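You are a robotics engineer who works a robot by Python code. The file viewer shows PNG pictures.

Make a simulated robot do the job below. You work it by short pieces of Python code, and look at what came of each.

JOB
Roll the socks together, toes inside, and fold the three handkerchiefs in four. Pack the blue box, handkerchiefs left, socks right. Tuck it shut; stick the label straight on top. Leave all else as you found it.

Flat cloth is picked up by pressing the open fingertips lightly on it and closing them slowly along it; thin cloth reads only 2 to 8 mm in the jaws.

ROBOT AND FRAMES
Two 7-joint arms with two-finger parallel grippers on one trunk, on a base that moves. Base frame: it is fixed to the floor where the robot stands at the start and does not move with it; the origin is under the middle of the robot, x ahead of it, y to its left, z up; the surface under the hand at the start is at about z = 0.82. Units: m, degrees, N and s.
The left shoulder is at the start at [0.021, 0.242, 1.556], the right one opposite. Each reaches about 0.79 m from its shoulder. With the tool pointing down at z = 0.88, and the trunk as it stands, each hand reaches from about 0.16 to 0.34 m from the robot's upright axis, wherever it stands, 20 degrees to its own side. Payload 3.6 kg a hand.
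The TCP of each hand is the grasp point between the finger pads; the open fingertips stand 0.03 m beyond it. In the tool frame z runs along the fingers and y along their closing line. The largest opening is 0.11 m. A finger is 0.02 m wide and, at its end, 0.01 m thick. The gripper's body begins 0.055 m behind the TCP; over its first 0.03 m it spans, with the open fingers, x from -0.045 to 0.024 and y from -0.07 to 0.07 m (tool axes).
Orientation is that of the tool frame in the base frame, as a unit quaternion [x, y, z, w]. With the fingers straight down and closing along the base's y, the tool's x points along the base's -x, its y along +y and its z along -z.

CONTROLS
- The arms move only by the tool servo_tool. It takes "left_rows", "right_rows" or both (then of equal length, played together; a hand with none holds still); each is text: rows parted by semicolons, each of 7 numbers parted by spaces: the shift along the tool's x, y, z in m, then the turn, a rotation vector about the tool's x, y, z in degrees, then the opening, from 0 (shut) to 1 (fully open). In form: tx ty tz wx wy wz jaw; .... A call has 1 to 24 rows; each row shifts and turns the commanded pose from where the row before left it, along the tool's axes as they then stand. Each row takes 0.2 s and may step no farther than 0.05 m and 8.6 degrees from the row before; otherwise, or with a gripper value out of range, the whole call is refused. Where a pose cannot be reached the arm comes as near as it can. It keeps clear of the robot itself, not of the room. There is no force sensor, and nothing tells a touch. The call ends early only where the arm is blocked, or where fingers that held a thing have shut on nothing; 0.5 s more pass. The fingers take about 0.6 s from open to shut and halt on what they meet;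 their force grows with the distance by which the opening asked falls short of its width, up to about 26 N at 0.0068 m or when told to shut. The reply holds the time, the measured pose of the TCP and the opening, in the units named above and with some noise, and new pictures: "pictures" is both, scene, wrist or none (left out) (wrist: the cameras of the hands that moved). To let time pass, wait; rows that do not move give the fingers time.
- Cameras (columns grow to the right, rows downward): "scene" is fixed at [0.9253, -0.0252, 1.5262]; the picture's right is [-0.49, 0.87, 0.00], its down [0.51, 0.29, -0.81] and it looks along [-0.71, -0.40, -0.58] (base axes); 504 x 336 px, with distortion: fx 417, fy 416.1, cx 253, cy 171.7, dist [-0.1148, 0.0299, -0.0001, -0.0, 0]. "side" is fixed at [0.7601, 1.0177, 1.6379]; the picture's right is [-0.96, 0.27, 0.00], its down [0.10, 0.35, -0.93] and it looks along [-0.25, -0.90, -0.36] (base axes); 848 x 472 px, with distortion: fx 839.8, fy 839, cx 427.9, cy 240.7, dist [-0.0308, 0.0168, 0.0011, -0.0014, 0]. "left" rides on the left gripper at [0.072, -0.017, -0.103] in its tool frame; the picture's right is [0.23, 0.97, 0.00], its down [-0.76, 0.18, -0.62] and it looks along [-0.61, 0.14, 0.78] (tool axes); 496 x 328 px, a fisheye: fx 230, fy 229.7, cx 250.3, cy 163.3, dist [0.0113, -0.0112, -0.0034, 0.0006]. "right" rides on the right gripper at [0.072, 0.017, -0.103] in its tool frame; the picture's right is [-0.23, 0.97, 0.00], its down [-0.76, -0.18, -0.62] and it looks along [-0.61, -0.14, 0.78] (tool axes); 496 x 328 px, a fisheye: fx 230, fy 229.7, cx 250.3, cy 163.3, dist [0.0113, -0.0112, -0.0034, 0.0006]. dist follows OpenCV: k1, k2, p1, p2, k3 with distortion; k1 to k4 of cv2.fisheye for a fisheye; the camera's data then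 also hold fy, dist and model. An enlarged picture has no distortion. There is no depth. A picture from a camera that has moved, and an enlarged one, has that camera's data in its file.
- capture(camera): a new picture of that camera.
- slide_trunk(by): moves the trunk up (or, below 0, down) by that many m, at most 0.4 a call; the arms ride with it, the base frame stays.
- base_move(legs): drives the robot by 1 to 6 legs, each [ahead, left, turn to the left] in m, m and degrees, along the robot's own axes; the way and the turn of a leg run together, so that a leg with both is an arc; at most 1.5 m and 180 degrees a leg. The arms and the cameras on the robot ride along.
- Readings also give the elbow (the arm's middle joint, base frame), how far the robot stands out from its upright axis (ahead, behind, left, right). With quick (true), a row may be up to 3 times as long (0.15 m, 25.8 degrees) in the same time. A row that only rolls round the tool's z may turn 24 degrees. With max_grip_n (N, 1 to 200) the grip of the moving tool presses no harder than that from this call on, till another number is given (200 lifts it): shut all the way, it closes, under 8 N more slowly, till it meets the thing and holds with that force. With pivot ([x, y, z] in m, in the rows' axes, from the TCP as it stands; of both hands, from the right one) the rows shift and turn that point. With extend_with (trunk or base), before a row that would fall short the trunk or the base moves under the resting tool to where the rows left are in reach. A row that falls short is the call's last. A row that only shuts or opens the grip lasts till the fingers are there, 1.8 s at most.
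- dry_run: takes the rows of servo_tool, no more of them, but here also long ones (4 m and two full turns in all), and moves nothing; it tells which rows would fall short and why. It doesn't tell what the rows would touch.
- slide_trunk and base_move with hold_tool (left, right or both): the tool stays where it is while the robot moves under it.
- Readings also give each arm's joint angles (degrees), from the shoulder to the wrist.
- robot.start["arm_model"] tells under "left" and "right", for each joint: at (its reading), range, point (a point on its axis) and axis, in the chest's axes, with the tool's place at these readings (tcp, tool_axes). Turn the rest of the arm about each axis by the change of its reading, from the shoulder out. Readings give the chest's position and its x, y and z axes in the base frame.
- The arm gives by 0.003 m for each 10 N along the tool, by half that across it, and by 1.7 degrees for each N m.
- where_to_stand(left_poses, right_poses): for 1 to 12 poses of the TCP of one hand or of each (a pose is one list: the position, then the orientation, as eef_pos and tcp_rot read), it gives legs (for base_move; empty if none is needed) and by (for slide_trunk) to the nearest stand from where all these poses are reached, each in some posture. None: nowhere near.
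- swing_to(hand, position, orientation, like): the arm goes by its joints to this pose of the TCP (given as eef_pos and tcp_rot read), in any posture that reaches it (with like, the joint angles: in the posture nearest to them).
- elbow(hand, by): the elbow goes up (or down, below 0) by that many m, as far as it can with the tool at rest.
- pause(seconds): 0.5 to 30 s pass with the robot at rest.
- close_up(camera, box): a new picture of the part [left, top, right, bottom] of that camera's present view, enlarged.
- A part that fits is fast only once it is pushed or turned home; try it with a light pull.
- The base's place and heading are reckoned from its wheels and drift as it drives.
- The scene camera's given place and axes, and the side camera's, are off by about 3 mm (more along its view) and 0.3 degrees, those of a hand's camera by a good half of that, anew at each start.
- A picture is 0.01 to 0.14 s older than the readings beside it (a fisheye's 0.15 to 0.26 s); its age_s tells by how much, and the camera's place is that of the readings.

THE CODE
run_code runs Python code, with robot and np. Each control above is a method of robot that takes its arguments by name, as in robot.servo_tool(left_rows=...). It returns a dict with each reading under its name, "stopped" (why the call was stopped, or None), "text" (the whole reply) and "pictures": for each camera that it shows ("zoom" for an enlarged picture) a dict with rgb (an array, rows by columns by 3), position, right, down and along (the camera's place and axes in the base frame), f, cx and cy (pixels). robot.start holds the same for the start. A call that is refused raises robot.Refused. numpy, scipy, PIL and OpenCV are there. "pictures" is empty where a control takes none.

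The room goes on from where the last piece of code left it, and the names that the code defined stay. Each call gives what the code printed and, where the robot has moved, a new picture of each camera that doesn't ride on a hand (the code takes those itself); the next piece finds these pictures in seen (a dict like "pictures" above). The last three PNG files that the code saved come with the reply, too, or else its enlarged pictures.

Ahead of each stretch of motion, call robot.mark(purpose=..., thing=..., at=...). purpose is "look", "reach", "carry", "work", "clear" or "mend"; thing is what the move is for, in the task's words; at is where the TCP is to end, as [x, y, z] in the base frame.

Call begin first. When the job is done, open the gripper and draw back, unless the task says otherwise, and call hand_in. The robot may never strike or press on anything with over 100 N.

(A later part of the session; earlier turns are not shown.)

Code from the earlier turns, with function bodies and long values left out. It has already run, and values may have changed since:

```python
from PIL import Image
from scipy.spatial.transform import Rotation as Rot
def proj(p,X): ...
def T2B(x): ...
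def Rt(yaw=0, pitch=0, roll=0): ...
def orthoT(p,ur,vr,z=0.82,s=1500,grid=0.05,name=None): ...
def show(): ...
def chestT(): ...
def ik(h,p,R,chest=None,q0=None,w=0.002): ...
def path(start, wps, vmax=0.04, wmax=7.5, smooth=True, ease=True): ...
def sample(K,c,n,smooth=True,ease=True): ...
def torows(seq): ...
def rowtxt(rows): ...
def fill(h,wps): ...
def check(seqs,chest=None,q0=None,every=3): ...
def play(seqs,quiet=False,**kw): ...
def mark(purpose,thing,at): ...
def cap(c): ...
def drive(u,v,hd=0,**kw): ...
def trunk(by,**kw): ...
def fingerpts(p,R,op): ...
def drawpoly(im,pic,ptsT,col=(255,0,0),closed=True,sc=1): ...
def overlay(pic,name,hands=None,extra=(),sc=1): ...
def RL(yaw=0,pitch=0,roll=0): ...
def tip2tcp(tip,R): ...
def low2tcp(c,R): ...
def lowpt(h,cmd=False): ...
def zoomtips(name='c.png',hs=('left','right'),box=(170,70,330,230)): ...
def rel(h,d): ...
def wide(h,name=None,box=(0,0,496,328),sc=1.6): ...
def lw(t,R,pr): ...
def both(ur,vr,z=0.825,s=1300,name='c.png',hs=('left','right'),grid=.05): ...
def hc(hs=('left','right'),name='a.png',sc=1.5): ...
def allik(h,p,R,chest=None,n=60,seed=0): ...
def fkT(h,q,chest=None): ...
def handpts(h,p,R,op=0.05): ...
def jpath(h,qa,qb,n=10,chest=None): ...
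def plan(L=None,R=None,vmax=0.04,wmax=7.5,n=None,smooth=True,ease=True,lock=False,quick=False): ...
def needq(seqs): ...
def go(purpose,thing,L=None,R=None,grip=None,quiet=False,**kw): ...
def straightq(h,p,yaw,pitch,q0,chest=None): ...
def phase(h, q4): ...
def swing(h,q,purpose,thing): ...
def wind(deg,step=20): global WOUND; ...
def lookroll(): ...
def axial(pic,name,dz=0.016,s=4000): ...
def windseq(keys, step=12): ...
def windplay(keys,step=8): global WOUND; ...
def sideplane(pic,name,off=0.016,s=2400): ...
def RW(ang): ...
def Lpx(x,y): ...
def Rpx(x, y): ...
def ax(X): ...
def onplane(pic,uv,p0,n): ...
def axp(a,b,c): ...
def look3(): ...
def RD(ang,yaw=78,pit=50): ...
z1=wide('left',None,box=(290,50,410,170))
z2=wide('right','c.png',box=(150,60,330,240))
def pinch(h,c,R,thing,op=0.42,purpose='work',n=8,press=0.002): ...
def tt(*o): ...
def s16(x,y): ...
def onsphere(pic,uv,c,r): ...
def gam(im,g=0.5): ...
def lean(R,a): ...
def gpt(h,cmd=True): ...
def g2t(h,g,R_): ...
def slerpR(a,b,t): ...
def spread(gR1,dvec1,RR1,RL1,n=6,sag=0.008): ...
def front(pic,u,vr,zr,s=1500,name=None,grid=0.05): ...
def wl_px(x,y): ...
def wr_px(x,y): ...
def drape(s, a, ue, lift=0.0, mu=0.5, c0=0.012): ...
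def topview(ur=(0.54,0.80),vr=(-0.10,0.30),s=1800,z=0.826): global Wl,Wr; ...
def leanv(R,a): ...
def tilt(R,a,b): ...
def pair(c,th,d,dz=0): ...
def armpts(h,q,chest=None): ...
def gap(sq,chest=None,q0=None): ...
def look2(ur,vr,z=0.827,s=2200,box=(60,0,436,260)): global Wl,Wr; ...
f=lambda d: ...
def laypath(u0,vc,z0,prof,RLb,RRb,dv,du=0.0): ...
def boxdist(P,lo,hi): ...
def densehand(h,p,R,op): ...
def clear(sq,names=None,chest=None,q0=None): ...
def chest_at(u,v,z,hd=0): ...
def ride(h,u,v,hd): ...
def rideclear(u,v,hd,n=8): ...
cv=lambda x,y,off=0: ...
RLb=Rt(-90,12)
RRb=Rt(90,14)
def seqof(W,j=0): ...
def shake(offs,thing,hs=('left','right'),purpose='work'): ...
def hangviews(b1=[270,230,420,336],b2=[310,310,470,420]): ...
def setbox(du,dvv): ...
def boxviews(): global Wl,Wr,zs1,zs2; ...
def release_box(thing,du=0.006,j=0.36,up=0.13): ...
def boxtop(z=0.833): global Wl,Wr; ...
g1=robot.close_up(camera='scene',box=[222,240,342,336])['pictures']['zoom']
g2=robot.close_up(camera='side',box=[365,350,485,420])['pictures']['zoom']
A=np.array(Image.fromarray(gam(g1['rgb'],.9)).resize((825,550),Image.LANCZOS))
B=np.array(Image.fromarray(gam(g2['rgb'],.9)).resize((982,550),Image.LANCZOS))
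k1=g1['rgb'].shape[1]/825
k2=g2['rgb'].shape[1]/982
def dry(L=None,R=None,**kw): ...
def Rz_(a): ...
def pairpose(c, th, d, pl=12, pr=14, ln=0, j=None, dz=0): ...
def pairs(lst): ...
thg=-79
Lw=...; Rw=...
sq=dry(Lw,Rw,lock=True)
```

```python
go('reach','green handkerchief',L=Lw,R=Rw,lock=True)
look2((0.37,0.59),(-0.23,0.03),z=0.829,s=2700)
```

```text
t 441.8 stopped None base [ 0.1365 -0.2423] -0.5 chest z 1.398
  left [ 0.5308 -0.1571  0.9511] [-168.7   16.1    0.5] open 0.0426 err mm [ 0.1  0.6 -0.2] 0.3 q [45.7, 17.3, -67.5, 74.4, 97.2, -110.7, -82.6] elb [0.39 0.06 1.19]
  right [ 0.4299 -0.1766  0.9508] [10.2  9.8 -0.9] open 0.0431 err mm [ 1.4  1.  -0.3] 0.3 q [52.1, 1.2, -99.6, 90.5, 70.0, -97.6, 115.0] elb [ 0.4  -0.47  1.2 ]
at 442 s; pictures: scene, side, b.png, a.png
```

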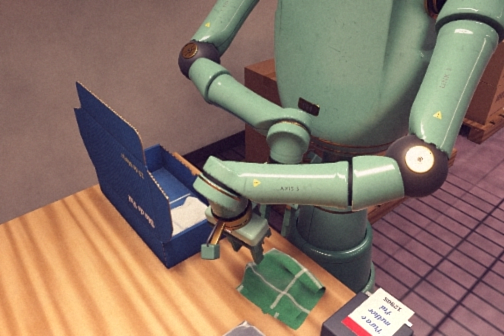

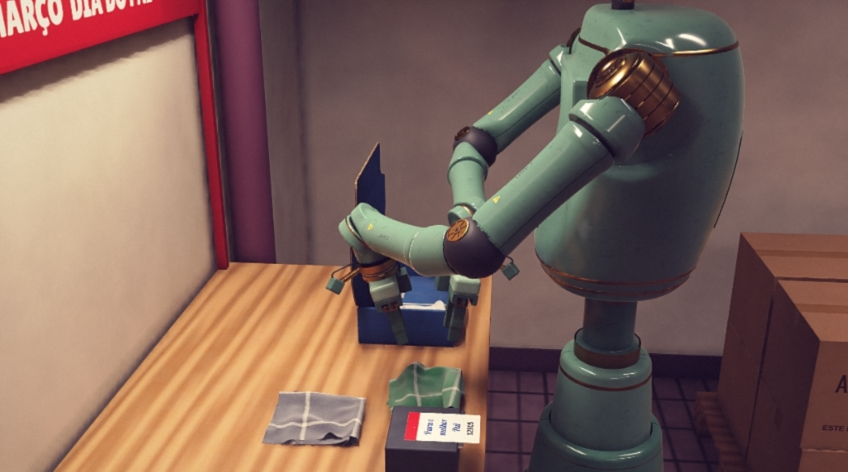

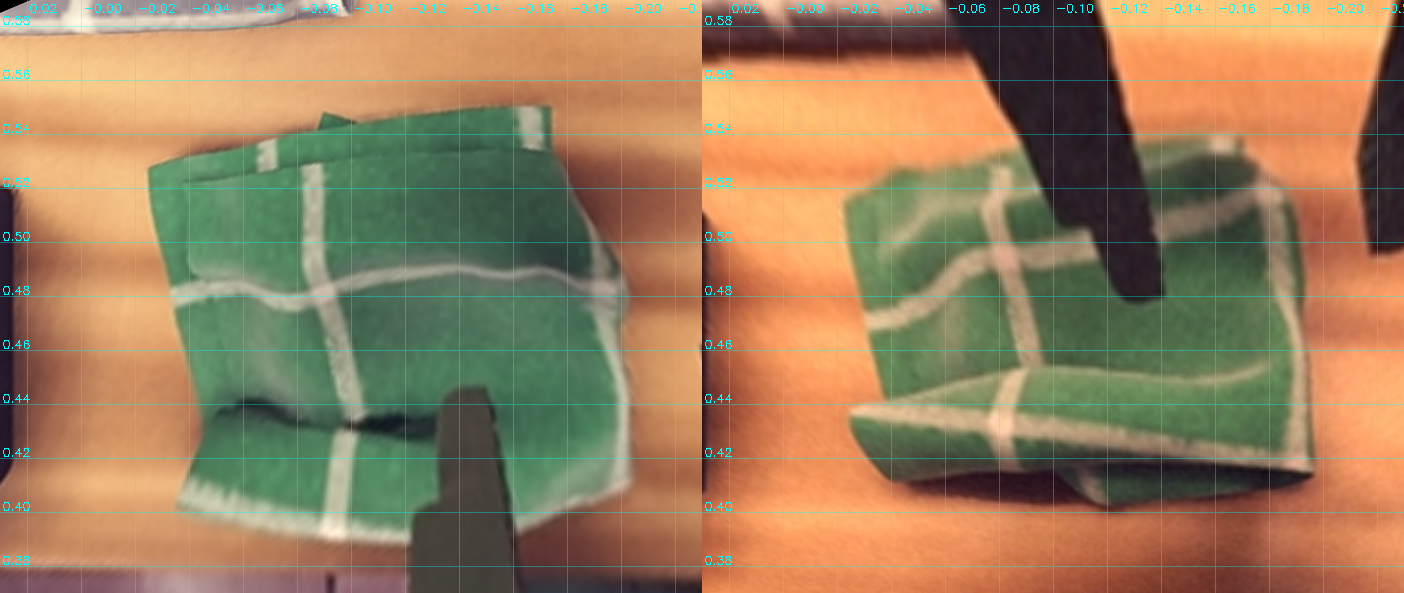

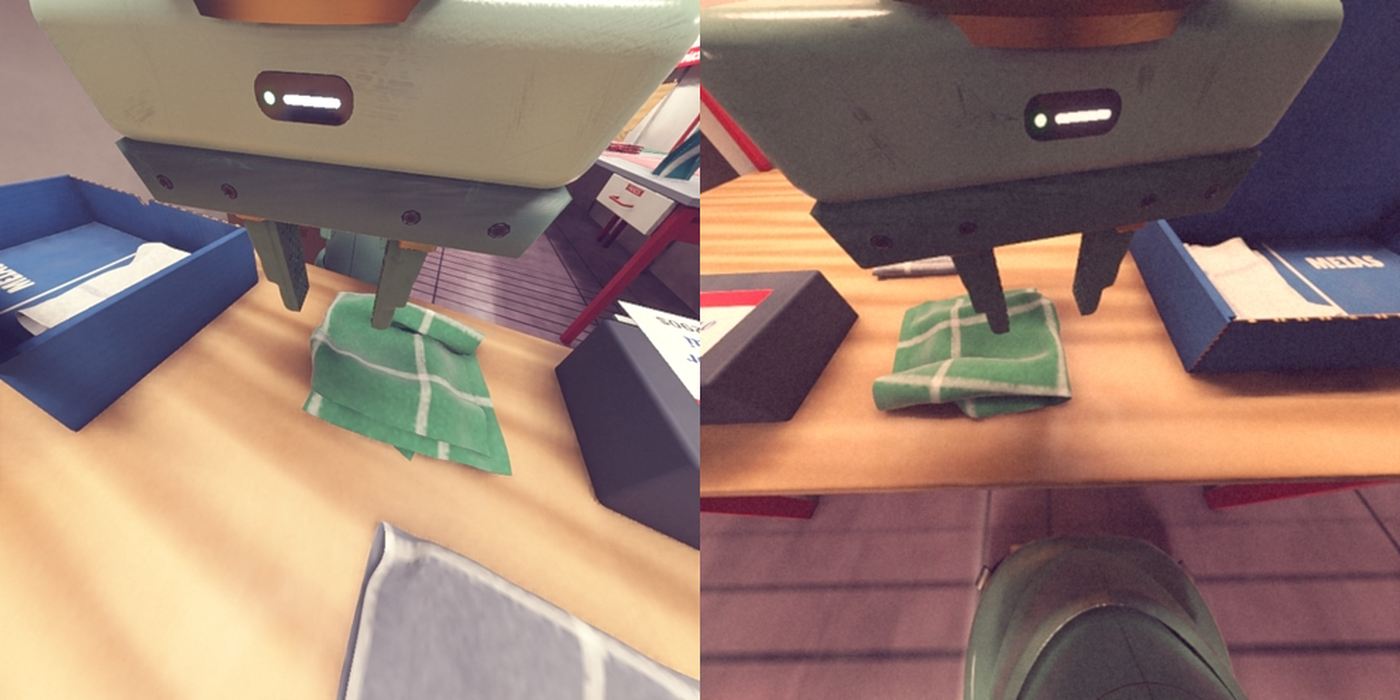

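```python
Wl=wide('left',box=(200,0,496,260));Wr=wide('right',box=(0,0,300,260))
Image.fromarray(np.hstack([gam(orthoT(W,(0.40,0.66),(-0.40,-0.14),z=0.903,s=2400,grid=0.02),.7) for W in(Wl,Wr)])).save('b.png')
zl=wide('left',box=(170,40,310,170));zr=wide('right',box=(200,55,330,170))
Image.fromarray(np.hstack([gam(zl['rgb'][::-1,::-1],.7),gam(zr['rgb'][::-1,::-1],.7)])).resize((1600,800),Image.LANCZOS).save('a.png')
```

```text
at 442 s; pictures: b.png, a.png
```

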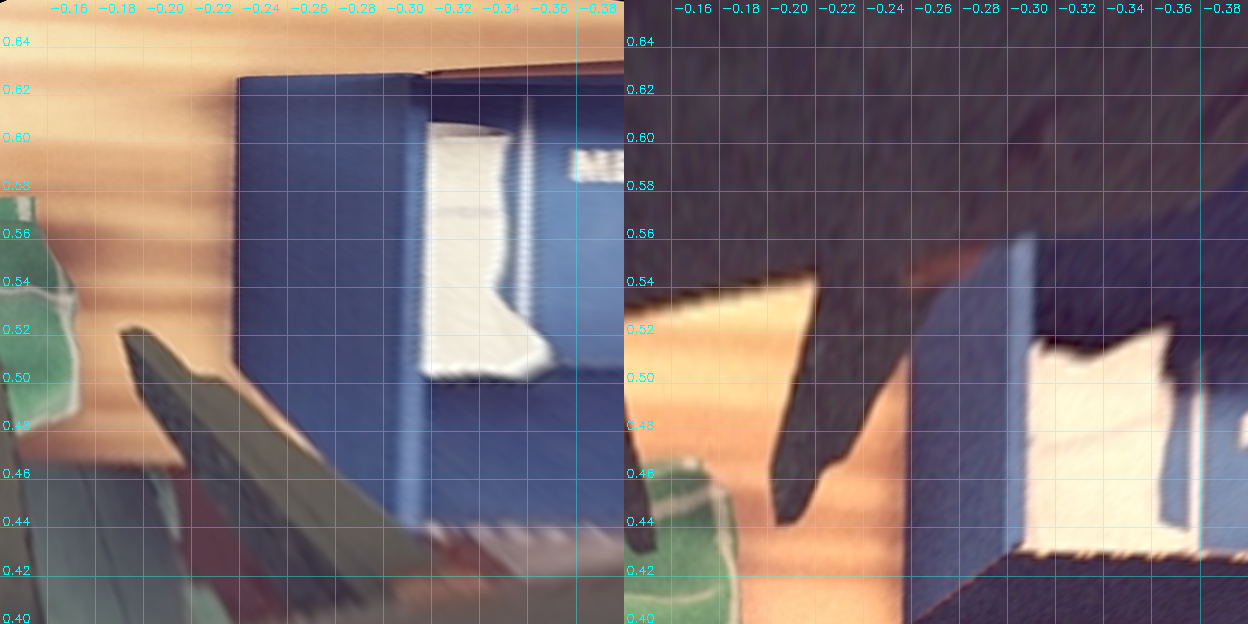

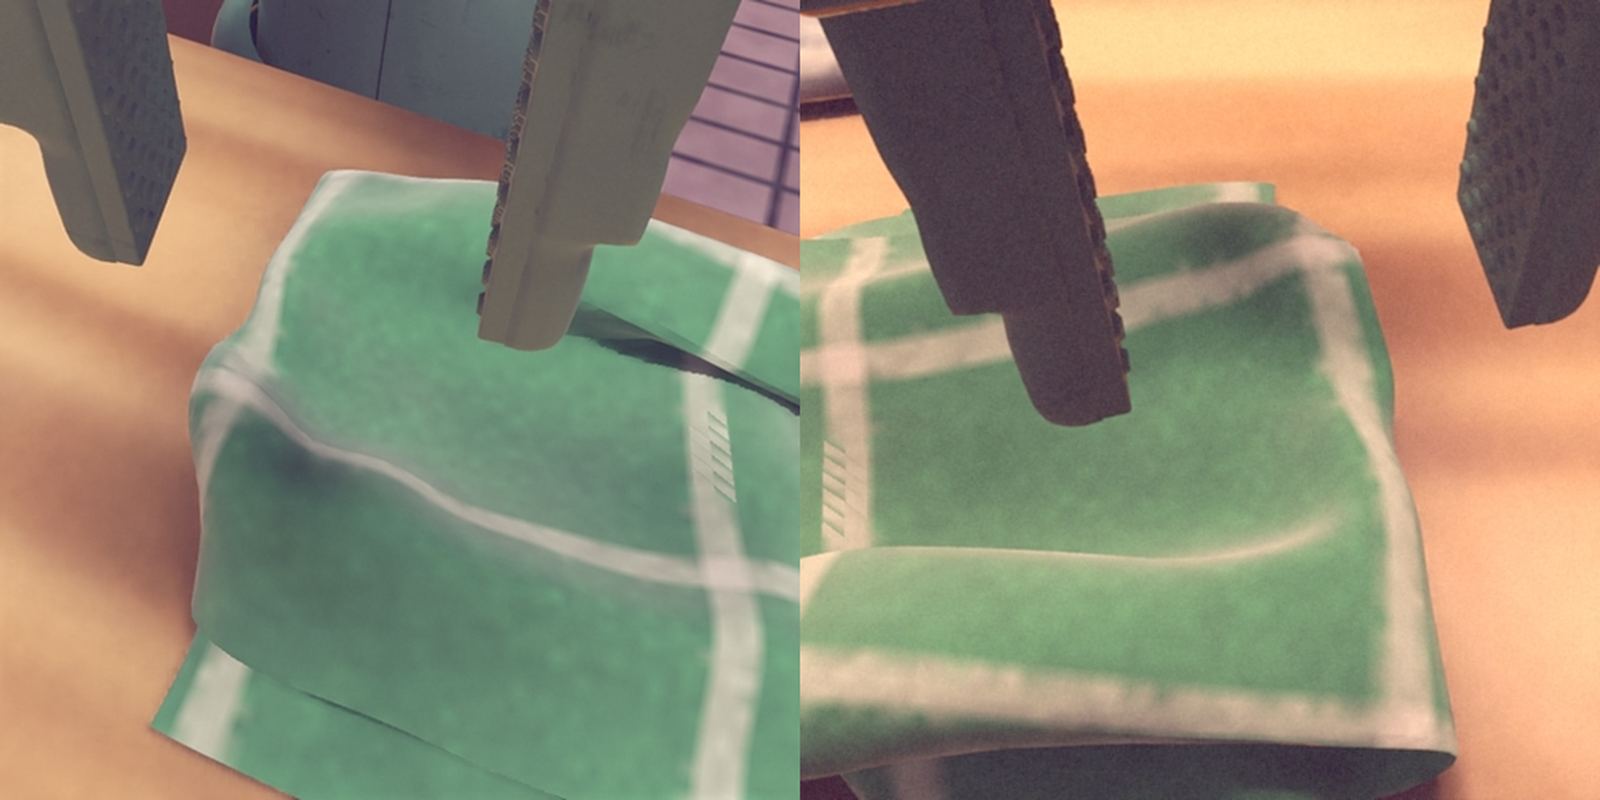

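```python
setbox(0.008,-0.012)
cG=[0.478,-0.182,0.829];dG=0.11;thg=-79.5
Lw,Rw=pairs([([cG[0],cG[1],0.875],thg,dG,dict(j=0.42,pl=15,pr=11,ln=-2)),(cG,thg,dG,dict(j=0.42,pl=14,pr=12,ln=-3))])
sq=plan(L=Lw,R=Rw,lock=True,vmax=0.025);gap(sq);clear(sq)
go('reach','green handkerchief',L=Lw,R=Rw,lock=True,vmax=0.025)
print(lowpt('left'),lowpt('right'))
def tipviews(name='a.png'):
    global zl,zr
    zl=wide('left',box=(170,30,330,170));zr=wide('right',box=(165,30,325,170))
    Image.fromarray(np.hstack([gam(zl['rgb'][::-1,::-1],.7),gam(zr['rgb'][::-1,::-1],.7)])).resize((1500,750),Image.LANCZOS).save(name)
tipviews()
```

```text
gaps arm-arm, arm-hand, hand-hand [0.058 0.064 0.039] [5 0 0]
left {'wing': (0.033, 3, 'hand')}
right {'lwall': (0.04, 5, 'hand'), 'fwall': (0.039, 5, 'hand')}
t 443.7 stopped None base [ 0.1364 -0.2424] -0.5 chest z 1.3983
  left [ 0.5308 -0.1734  0.8596] [179.5  14.3 -11.1] open 0.0456 err mm [-0.1  0.4 -0.6] 0.3 q [42.3, 5.1, -69.4, 49.5, 81.9, -94.9, -98.8] elb [ 0.38 -0.    1.17]
  right [ 0.4279 -0.1927  0.86  ] [24.3 12.2 14.1] open 0.0461 err mm [ 1.2  0.5 -0.2] 0.2 q [44.3, 2.3, -103.9, 77.8, 53.6, -77.2, 105.8] elb [ 0.37 -0.47  1.16]
[ 0.532  -0.1717  0.8283] [ 0.425  -0.1916  0.8288]
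at 444 s; pictures: scene, side, a.png
```

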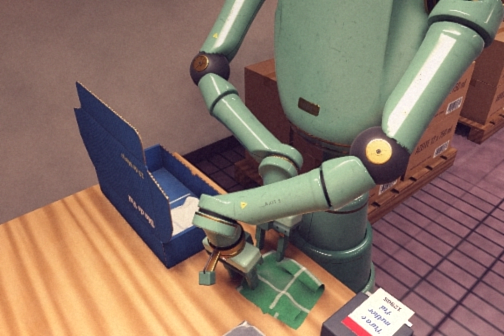

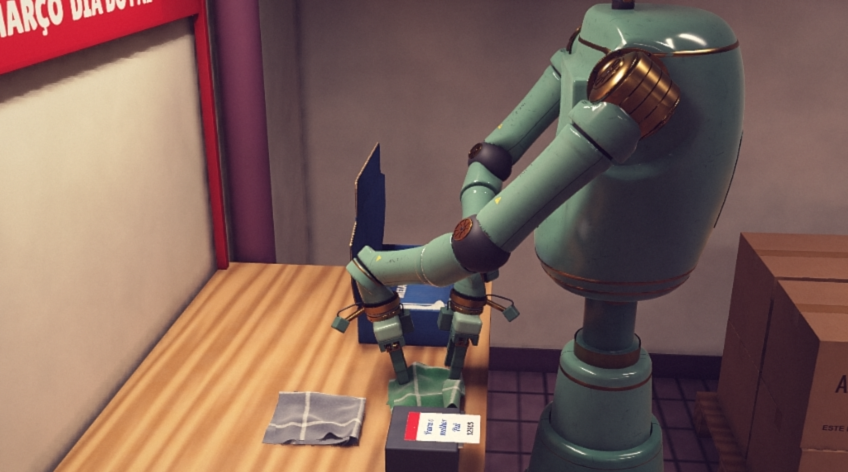

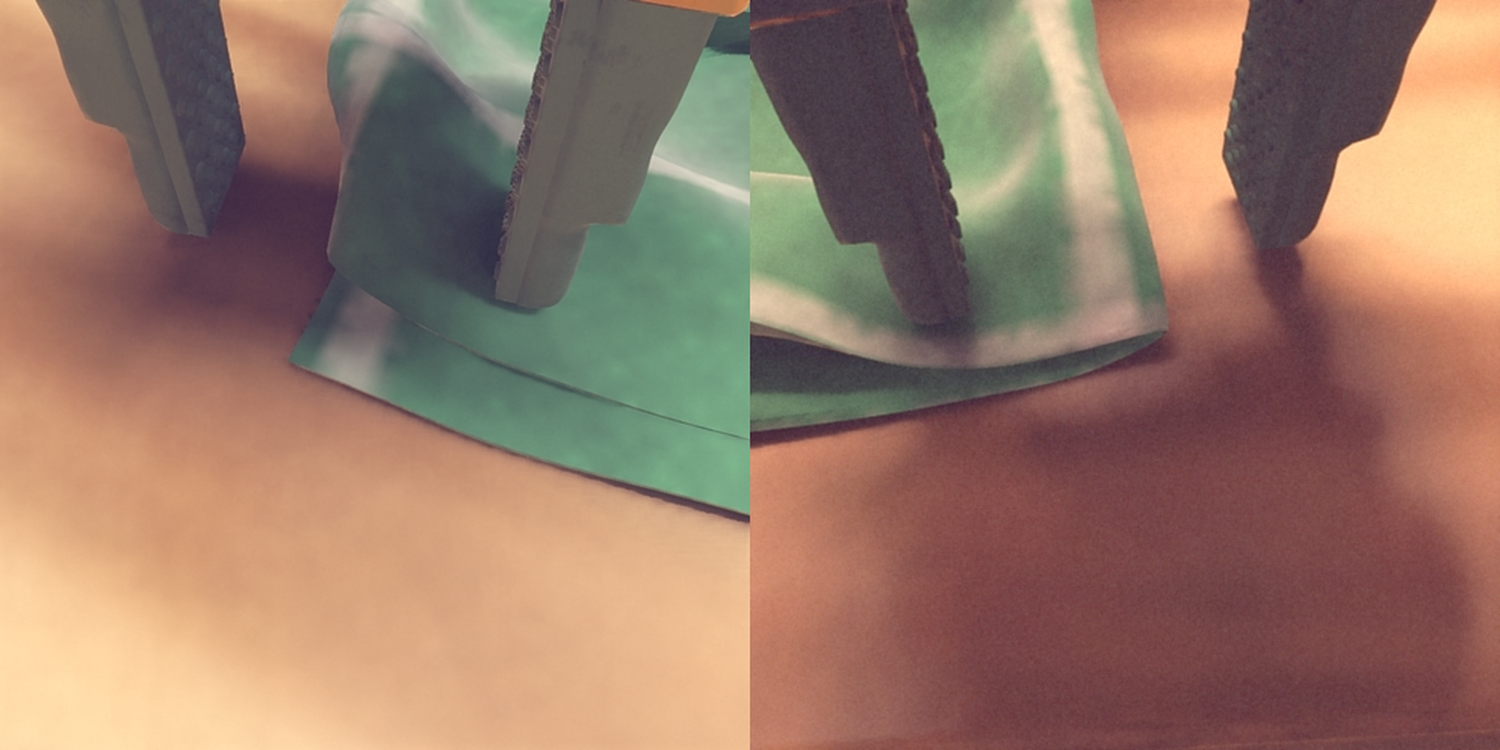

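```python
def press2(thing,z=0.8235,purpose='reach'):
    go(purpose,thing,L=[(rel('left',[0,0,z-lowpt('left',True)[2]]),None,None)],R=[(rel('right',[0,0,z-lowpt('right',True)[2]]),None,None)],n=2)
    print(lowpt('left'),lowpt('right'))
press2('green handkerchief',0.8228)
```

```text
t 444.6 stopped None base [ 0.1364 -0.2424] -0.5 chest z 1.3984
  left [ 0.5311 -0.1743  0.8552] [179.4  14.3 -11.1] open 0.0454 err mm [ 0.2 -0.4  1.2] 0.4 q [42.3, 4.2, -69.4, 47.2, 81.3, -93.7, -100.3] elb [ 0.38 -0.01  1.17]
  right [ 0.4274 -0.1927  0.8547] [23.8 12.2 13.6] open 0.0462 err mm [0.7 0.4 0.7] 0.2 q [43.8, 1.9, -104.1, 76.5, 53.0, -76.2, 105.2] elb [ 0.37 -0.47  1.16]
[ 0.5323 -0.1725  0.8239] [ 0.4245 -0.1917  0.8235]
at 445 s; pictures: scene, side
```

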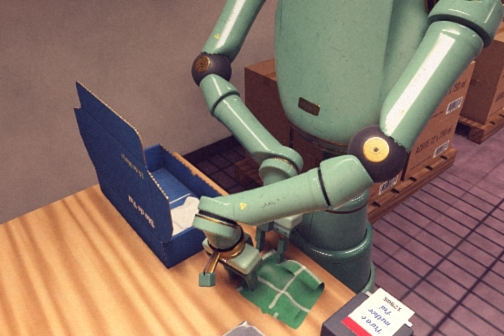

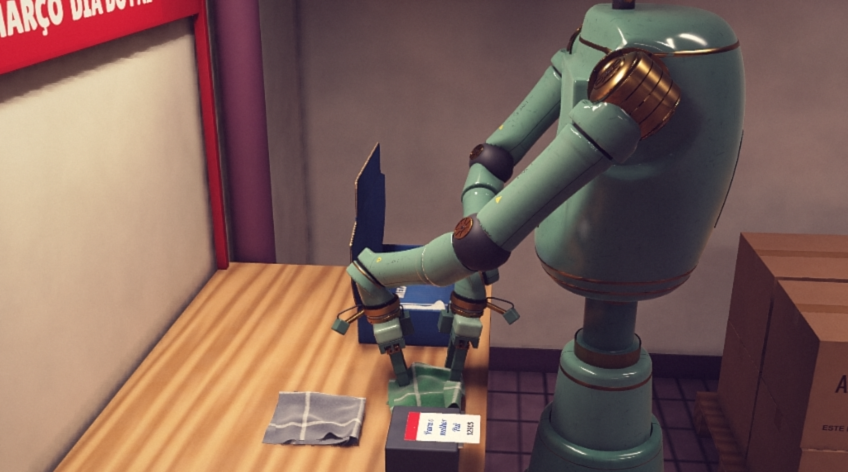

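```python
go('work','green handkerchief',L=[(rel('left',[0,0,-0.0012]),None,0.38),(None,None,0.25),(None,None,0.13)],R=[(rel('right',[0,0,-0.0016]),None,0.38),(None,None,0.25),(None,None,0.13)],n=5,ease=False)
tipviews()
```

```text
t 446.9 stopped None base [ 0.1365 -0.2423] -0.5 chest z 1.3983
  left [ 0.5315 -0.1754  0.8554] [179.7  14.3 -11.3] open 0.012 err mm [ 0.6 -1.5  2.6] 0.3 q [42.4, 3.8, -69.3, 46.8, 81.2, -93.7, -100.0] elb [ 0.38 -0.01  1.17]
  right [ 0.4272 -0.192   0.855 ] [25.2 12.4 15.1] open 0.0127 err mm [0.5 1.2 2.6] 0.2 q [43.7, 2.0, -103.9, 76.5, 52.9, -75.8, 105.0] elb [ 0.37 -0.47  1.16]
at 447 s; pictures: scene, side, a.png
```

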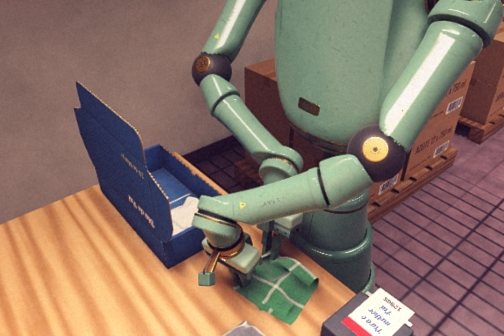

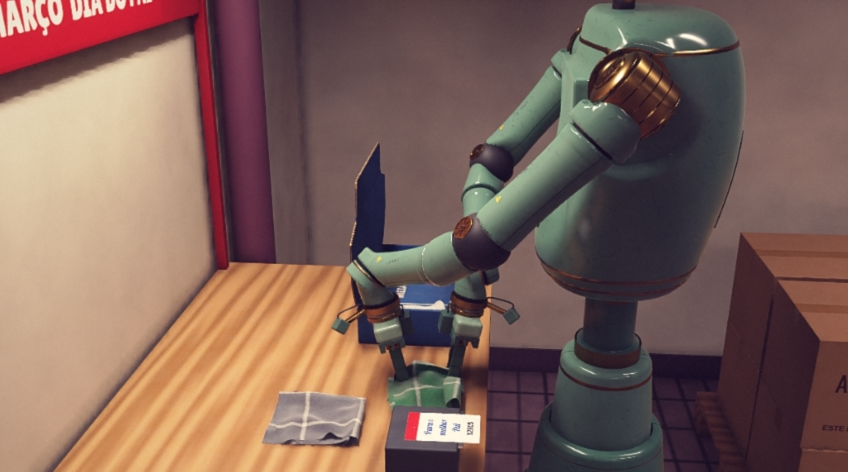

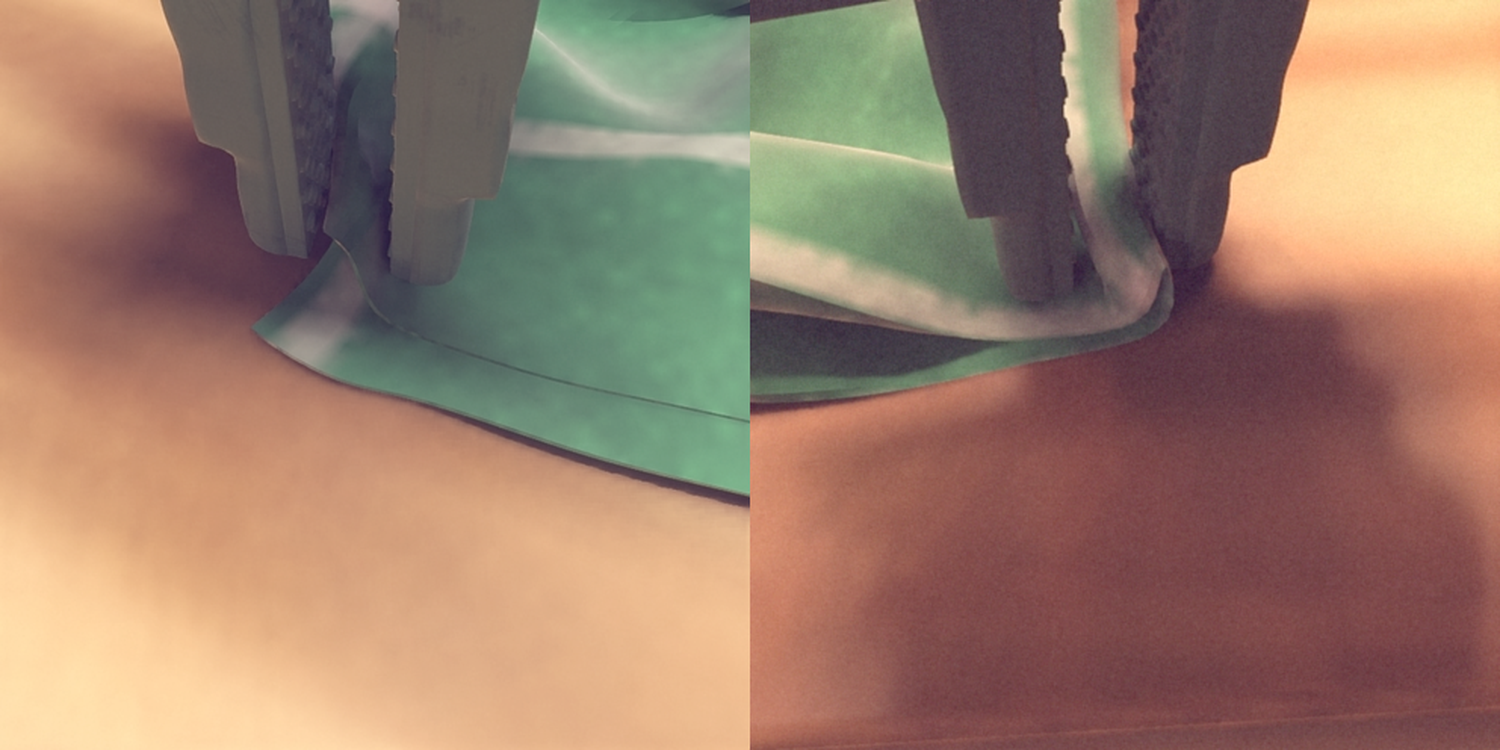

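```python
go('work','green handkerchief',L=[(None,None,0.0)],R=[(None,None,0.0)],n=1,ease=False)
Lw,Rw=pairs([([cG[0],cG[1]+0.002,0.84],thg,dG,dict(j=0,pl=14,pr=12,ln=-3)),([cG[0]-0.003,cG[1]+0.025,0.91],thg,dG,dict(j=0,pl=14,pr=12,ln=-2)),([cG[0],cG[1]+0.04,1.0],thg+8,dG+0.003,dict(j=0,pl=14,pr=12,ln=0))])
sq=plan(L=Lw,R=Rw,lock=True,vmax=0.022);gap(sq);clear(sq)
go('carry','green handkerchief',L=Lw,R=Rw,lock=True,vmax=0.022)
def around(cam,c,half):
    p=seen[cam] if cam in seen else cap(cam);x,y=proj(p,T2B(c));H,W_=p['rgb'].shape[:2];hw=half*W_/H
    x=np.clip(x,hw,W_-hw);y=np.clip(y,half,H-half)
    return robot.close_up(camera=cam,box=[int(x-hw),int(y-half),int(x+hw),int(y+half)])['pictures']['zoom']
def hangv(c=None,h1=55,h2=75):
    global z1,z2
    if c is None: c=(gpt('left')+gpt('right'))/2-[0,0,0.07]
    z1=around('scene',c,h1);z2=around('side',c,h2)
    A=np.array(Image.fromarray(gam(z1['rgb'],.8)).resize((750,500),Image.LANCZOS));B=np.array(Image.fromarray(gam(z2['rgb'],.7)).resize((893,500),Image.LANCZOS))
    Image.fromarray(np.hstack([A,B])).save('c.png');tipviews()
hangv()
```

```text
t 447.8 stopped None base [ 0.1365 -0.2423] -0.5 chest z 1.3983
  left [ 0.5315 -0.1753  0.8555] [179.   14.3 -11.8] open 0.0026 err mm [ 0.6 -1.4  2.7] 0.1 q [42.4, 4.0, -69.4, 47.1, 81.1, -93.7, -99.8] elb [ 0.38 -0.01  1.17]
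  right [ 0.4273 -0.1926  0.8551] [24.6 12.6 14.3] open 0.0059 err mm [0.6 0.6 2.7] 0.2 q [43.7, 2.1, -104.0, 76.7, 52.4, -76.0, 105.2] elb [ 0.37 -0.47  1.16]
gaps arm-arm, arm-hand, hand-hand [0.057 0.064 0.041] [0 0 4]
left {'wing': (0.033, 0, 'hand'), 'lwall': (0.059, 0, 'hand')}
right {'lwall': (0.04, 0, 'hand'), 'fwall': (0.039, 0, 'hand')}
t 450.2 stopped None base [ 0.1364 -0.2424] -0.5 chest z 1.3987
  left [ 0.5296 -0.1248  1.0312] [-161.3   13.9    0.3] open 0.0026 err mm [-0.6 -0.2 -0.1] 0.2 q [51.0, 27.9, -66.7, 92.1, 108.4, -118.0, -64.1] elb [0.39 0.12 1.22]
  right [ 0.4282 -0.1585  1.031 ] [18.6 11.9  0.3] open 0.0029 err mm [ 1.4  0.6 -0.2] 0.2 q [59.7, -0.3, -96.3, 100.2, 80.3, -107.7, 117.7] elb [ 0.42 -0.46  1.23]
at 451 s; pictures: scene, side, c.png, a.png
```

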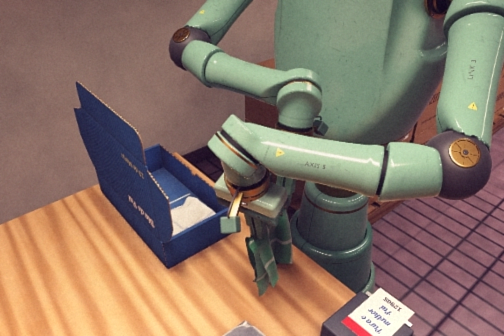

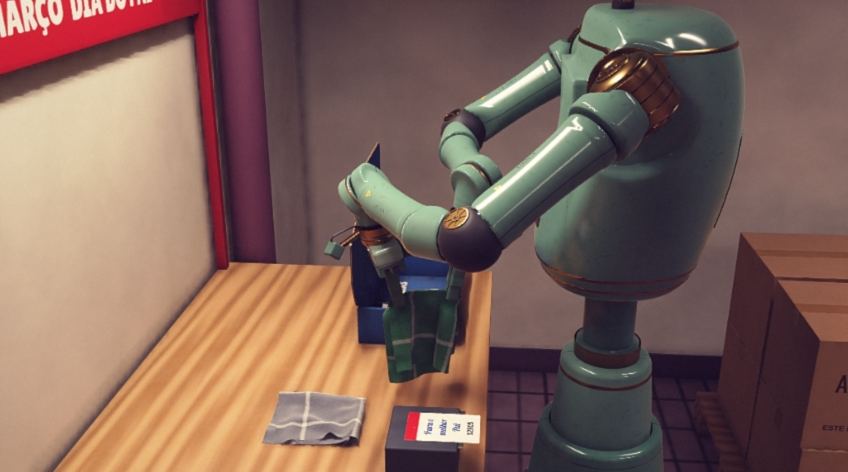

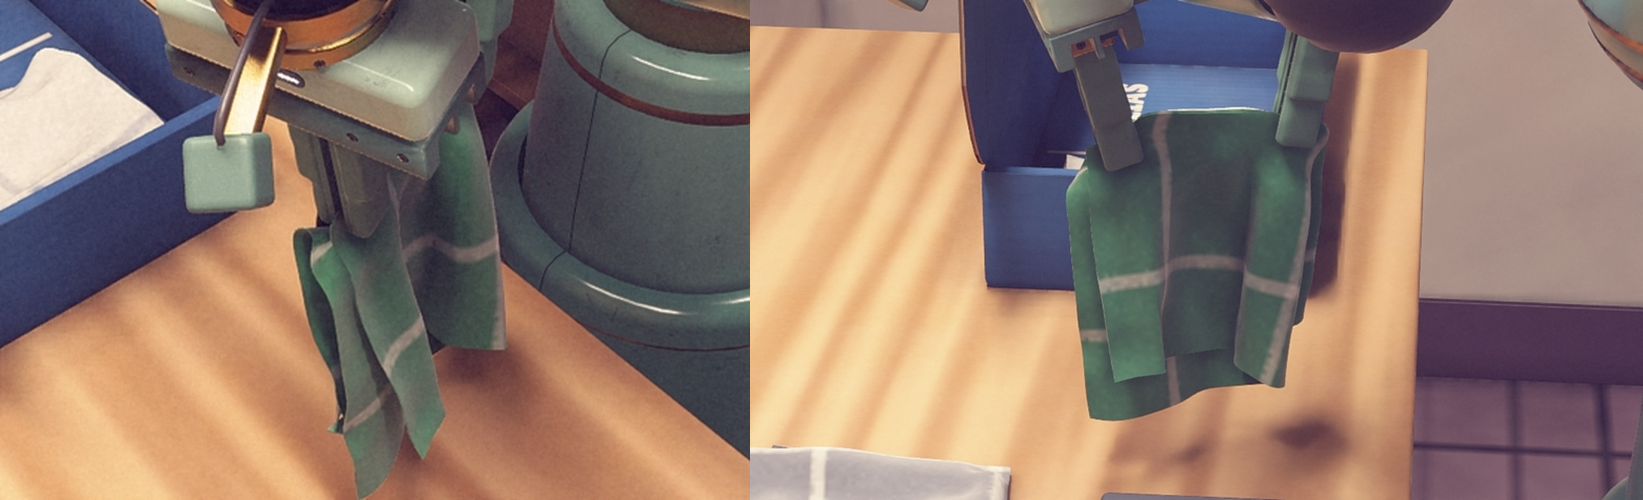

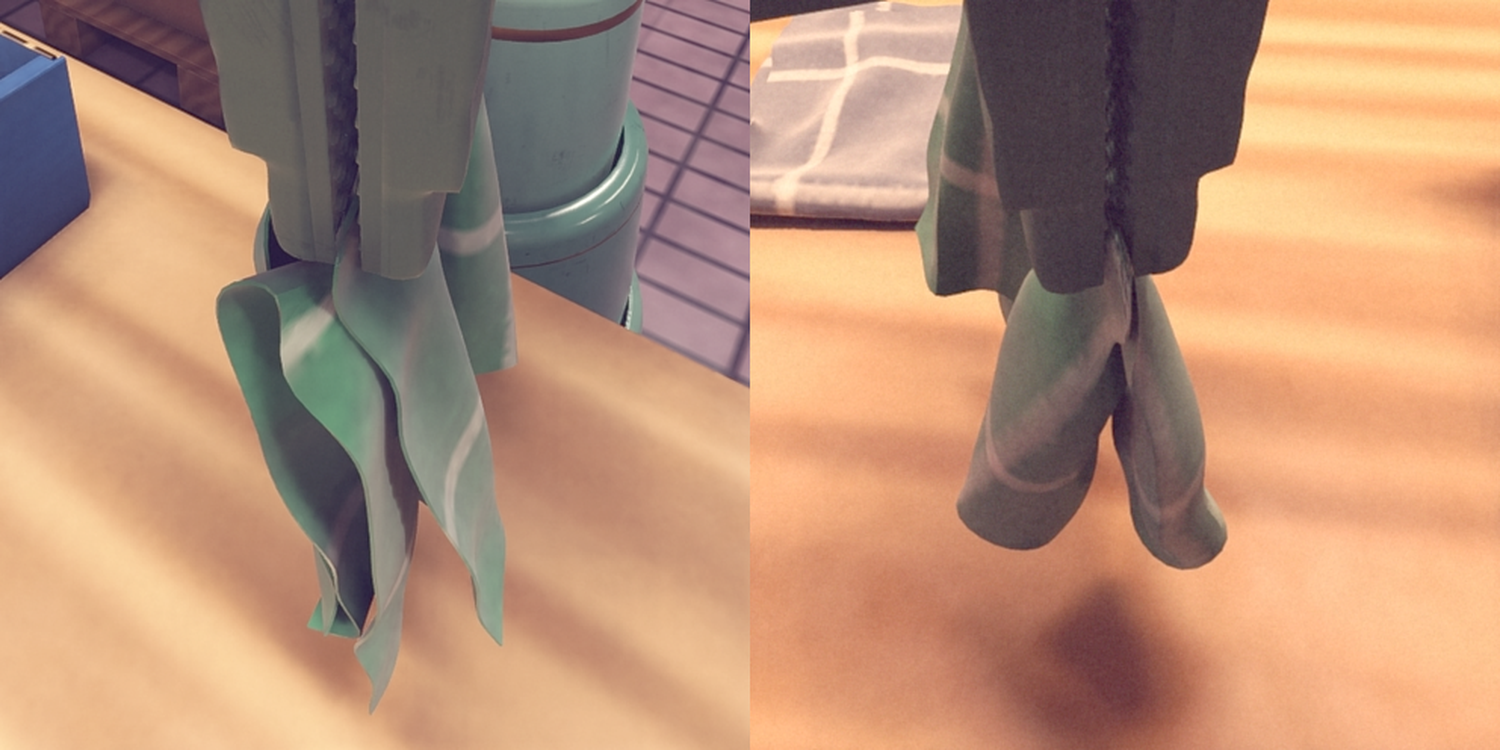

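```python
fl=lambda x,y,n=750,W=496:np.array([W-1-x*W/n,W-1-y*W/n])
k1=z1['rgb'].shape[1]/750
for nm,a,b in[('top outer',(501,645),(421,459)),('top inner',(372,713),(357,499)),('under',(308,628),(329,432))]:
    print(nm,tt((zl,fl(*a)),(z1,np.array(b)*k1)))
print(gpt('left'),gpt('right'))
q1=wide('left',box=(225,28,285,88));q2=around('scene',[0.52,-0.13,0.885],28)
Image.fromarray(np.hstack([np.array(Image.fromarray(gam(q1['rgb'][::-1,::-1],.6)).resize((700,700),Image.LANCZOS)),np.array(Image.fromarray(gam(q2['rgb'],.6)).resize((1050,700),Image.LANCZOS))])).save('a.png')
```

```text
top outer (array([ 0.5045, -0.0863,  0.8538]), [0.0044, 0.0044])
top inner (array([ 0.5244, -0.1095,  0.8199]), [0.0059, 0.0059])
under (array([ 0.5244, -0.1305,  0.8475]), [0.0065, 0.0065])
[ 0.5316 -0.1241  1.    ] [ 0.4244 -0.1599  1.    ]
at 451 s; pictures: a.png
```

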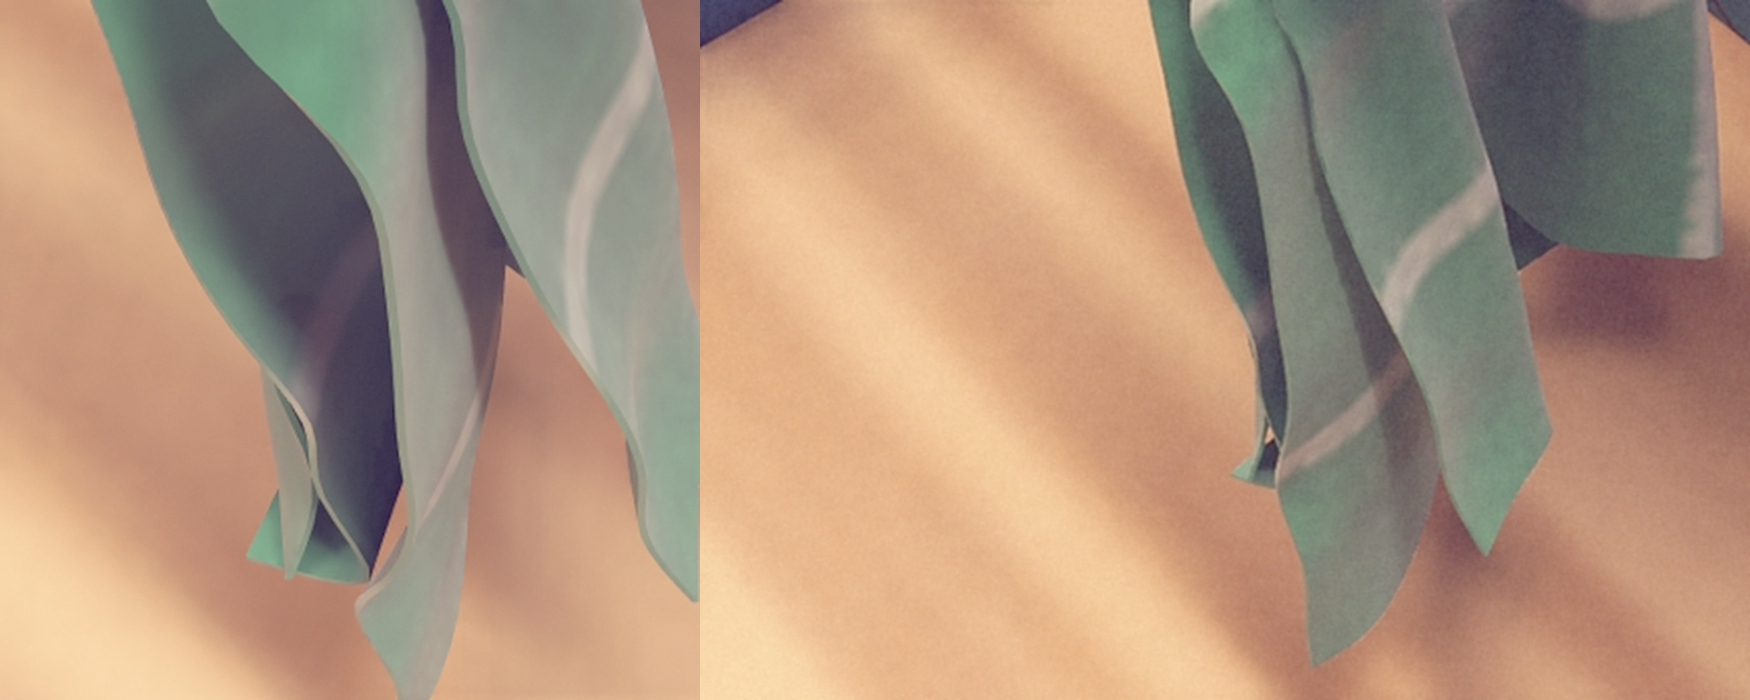

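```python
d_=dG+0.003
Lw,Rw=pairs([([0.478,-0.175,1.05],-55,d_,dict(j=0,pl=13,pr=13)),([0.485,-0.26,1.075],-25,d_,dict(j=0,pl=12,pr=14,ln=4)),([0.51,-0.37,1.075],-3,d_,dict(j=0,ln=14)),([0.555,-0.413,1.05],0,d_,dict(j=0,ln=28)),([0.598,-0.413,1.012],0,d_,dict(j=0,ln=45))])
sq=dry(Lw,Rw,lock=True,vmax=0.028,wmax=6.5);check(sq,every=100);gap(sq);clear(sq);print(len(sq['left']))
```

```text
every row is in reach
left 0 [ 0.53  -0.125  1.031] [  51.   28.  -67.   92.  108. -118.  -64.] 0.0 [0.39 0.12 1.22]
left 18 [ 0.576 -0.359  1.034] [ 54.  -0. -92.  85.  33. -87.  28.] 0.0 [ 0.41 -0.03  1.21]
left worst 0.0
right 0 [ 0.427 -0.159  1.031] [  60.   -0.  -96.  101.   80. -108.  118.] 0.0 [ 0.42 -0.46  1.23]
right 18 [ 0.576 -0.468  1.034] [ 40.  58. -76. 116.  25. -51.  -1.] 0.0001 [ 0.28 -0.74  1.26]
right worst 0.0002
gaps arm-arm, arm-hand, hand-hand [0.066 0.067 0.042] [6 6 6]
left {'wing': (0.038, 18, 'hand'), 'lid': (0.019, 18, 'hand')}
right {'lid': (0.019, 18, 'hand')}
19
at 451 s; pictures: scene, side
```

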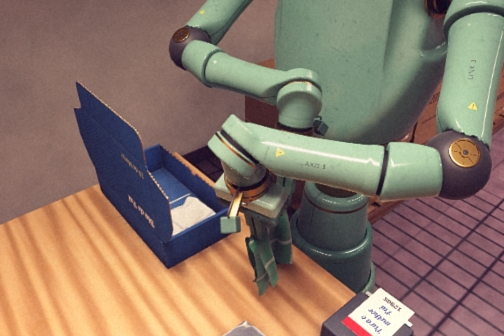

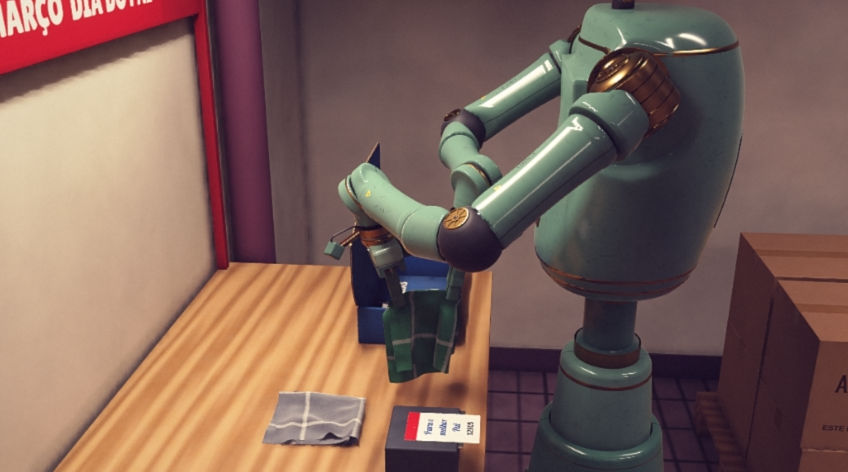

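```python
go('carry','green handkerchief',L=Lw,R=Rw,lock=True,vmax=0.028,wmax=6.5)
boxviews()
```

```text
t 456.0 stopped None base [ 0.1365 -0.2423] -0.5 chest z 1.3989
  left [ 0.576  -0.359   1.0337] [-16.8  45.9  78. ] open 0.0025 err mm [ 0.1  0.  -0.4] 0.4 q [53.4, -0.1, -91.7, 84.9, 32.5, -87.2, 27.2] elb [ 0.41 -0.03  1.21]
  right [ 0.5768 -0.4673  1.0329] [ 19.5  46.5 -76.1] open 0.0029 err mm [ 0.9  0.7 -1.2] 0.3 q [40.2, 57.4, -75.5, 115.3, 25.2, -51.4, -1.1] elb [ 0.28 -0.73  1.25]
at 457 s; pictures: scene, side, a.png, c.png
```

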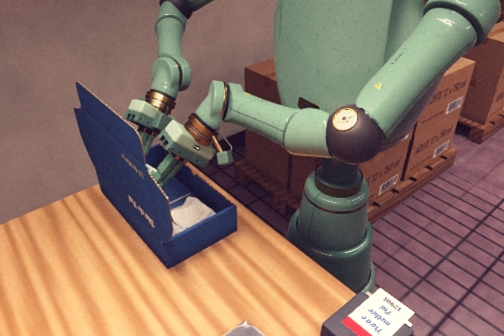

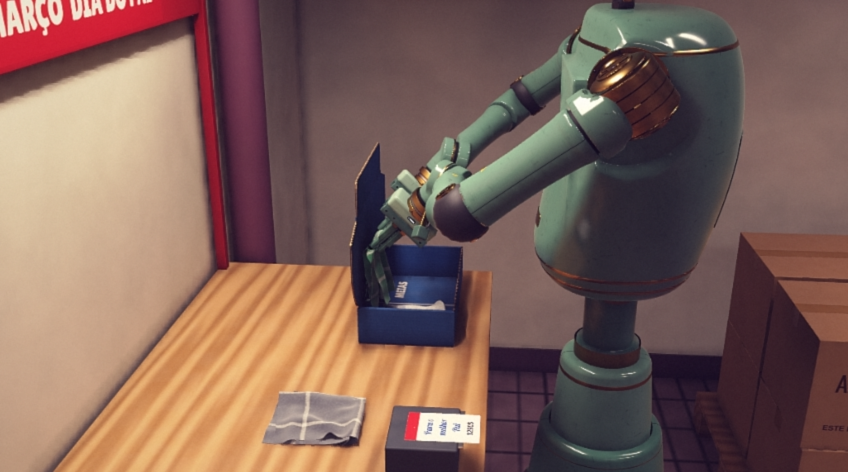

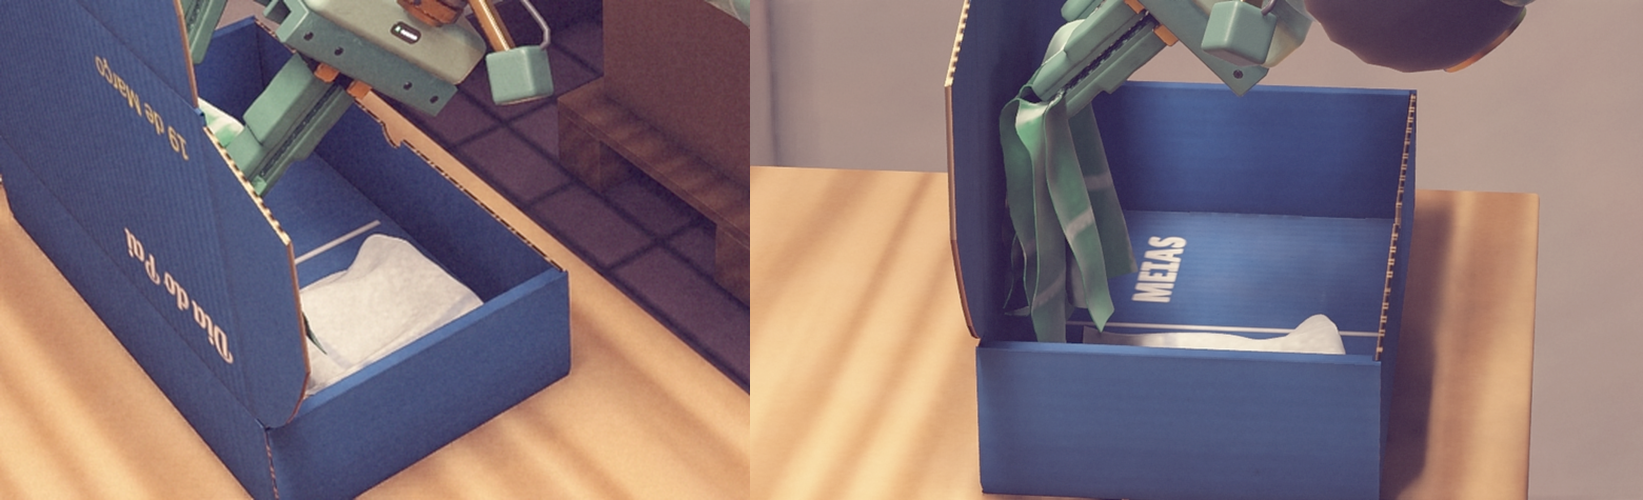

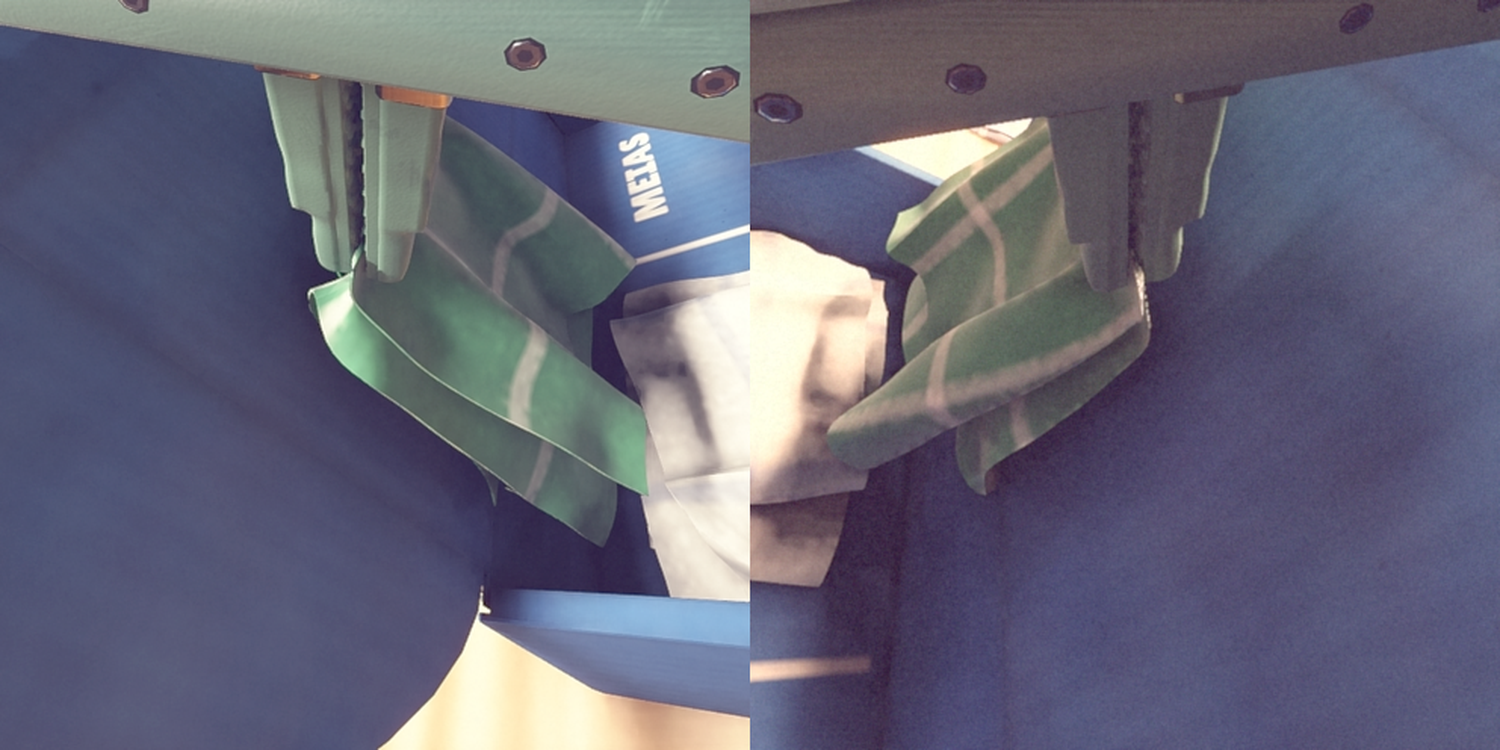

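```python
def lp(prof,d_,vc=-0.413,u0=0.598): return pairs([([u0-o,vc,z],0,d_,dict(j=0,ln=a)) for o,z,a in prof])
Lw,Rw=lp([(-0.003,0.975,46),(0.002,0.949,46),(0.03,0.936,41),(0.06,0.92,33)],d_)
sq=plan(L=Lw,R=Rw,vmax=0.016,wmax=4,lock=True);clear(sq)
go('carry','green handkerchief',L=Lw,R=Rw,vmax=0.016,wmax=4,lock=True)
boxviews()
```

```text
left {'wing': (0.033, 4, 'hand'), 'lid': (0.017, 3, 'hand'), 'lwall': (0.039, 9, 'hand'), 'fwall': (0.045, 9, 'hand')}
right {'lid': (0.017, 3, 'hand'), 'fwall': (0.044, 9, 'hand')}
t 458.8 stopped None base [ 0.1365 -0.2423] -0.5 chest z 1.3982
  left [ 0.5208 -0.3592  0.9463] [-21.8  34.8  72. ] open 0.0025 err mm [-0.2 -0.2  0.1] 0.4 q [46.5, -1.4, -95.2, 78.4, 34.3, -79.3, 25.9] elb [ 0.38 -0.04  1.18]
  right [ 0.5214 -0.4673  0.9458] [ 24.1  35.5 -69.7] open 0.0029 err mm [ 0.4  0.8 -0.4] 0.4 q [34.7, 54.8, -79.9, 109.2, 27.6, -48.5, -2.5] elb [ 0.27 -0.73  1.23]
at 459 s; pictures: scene, side, a.png, c.png
```

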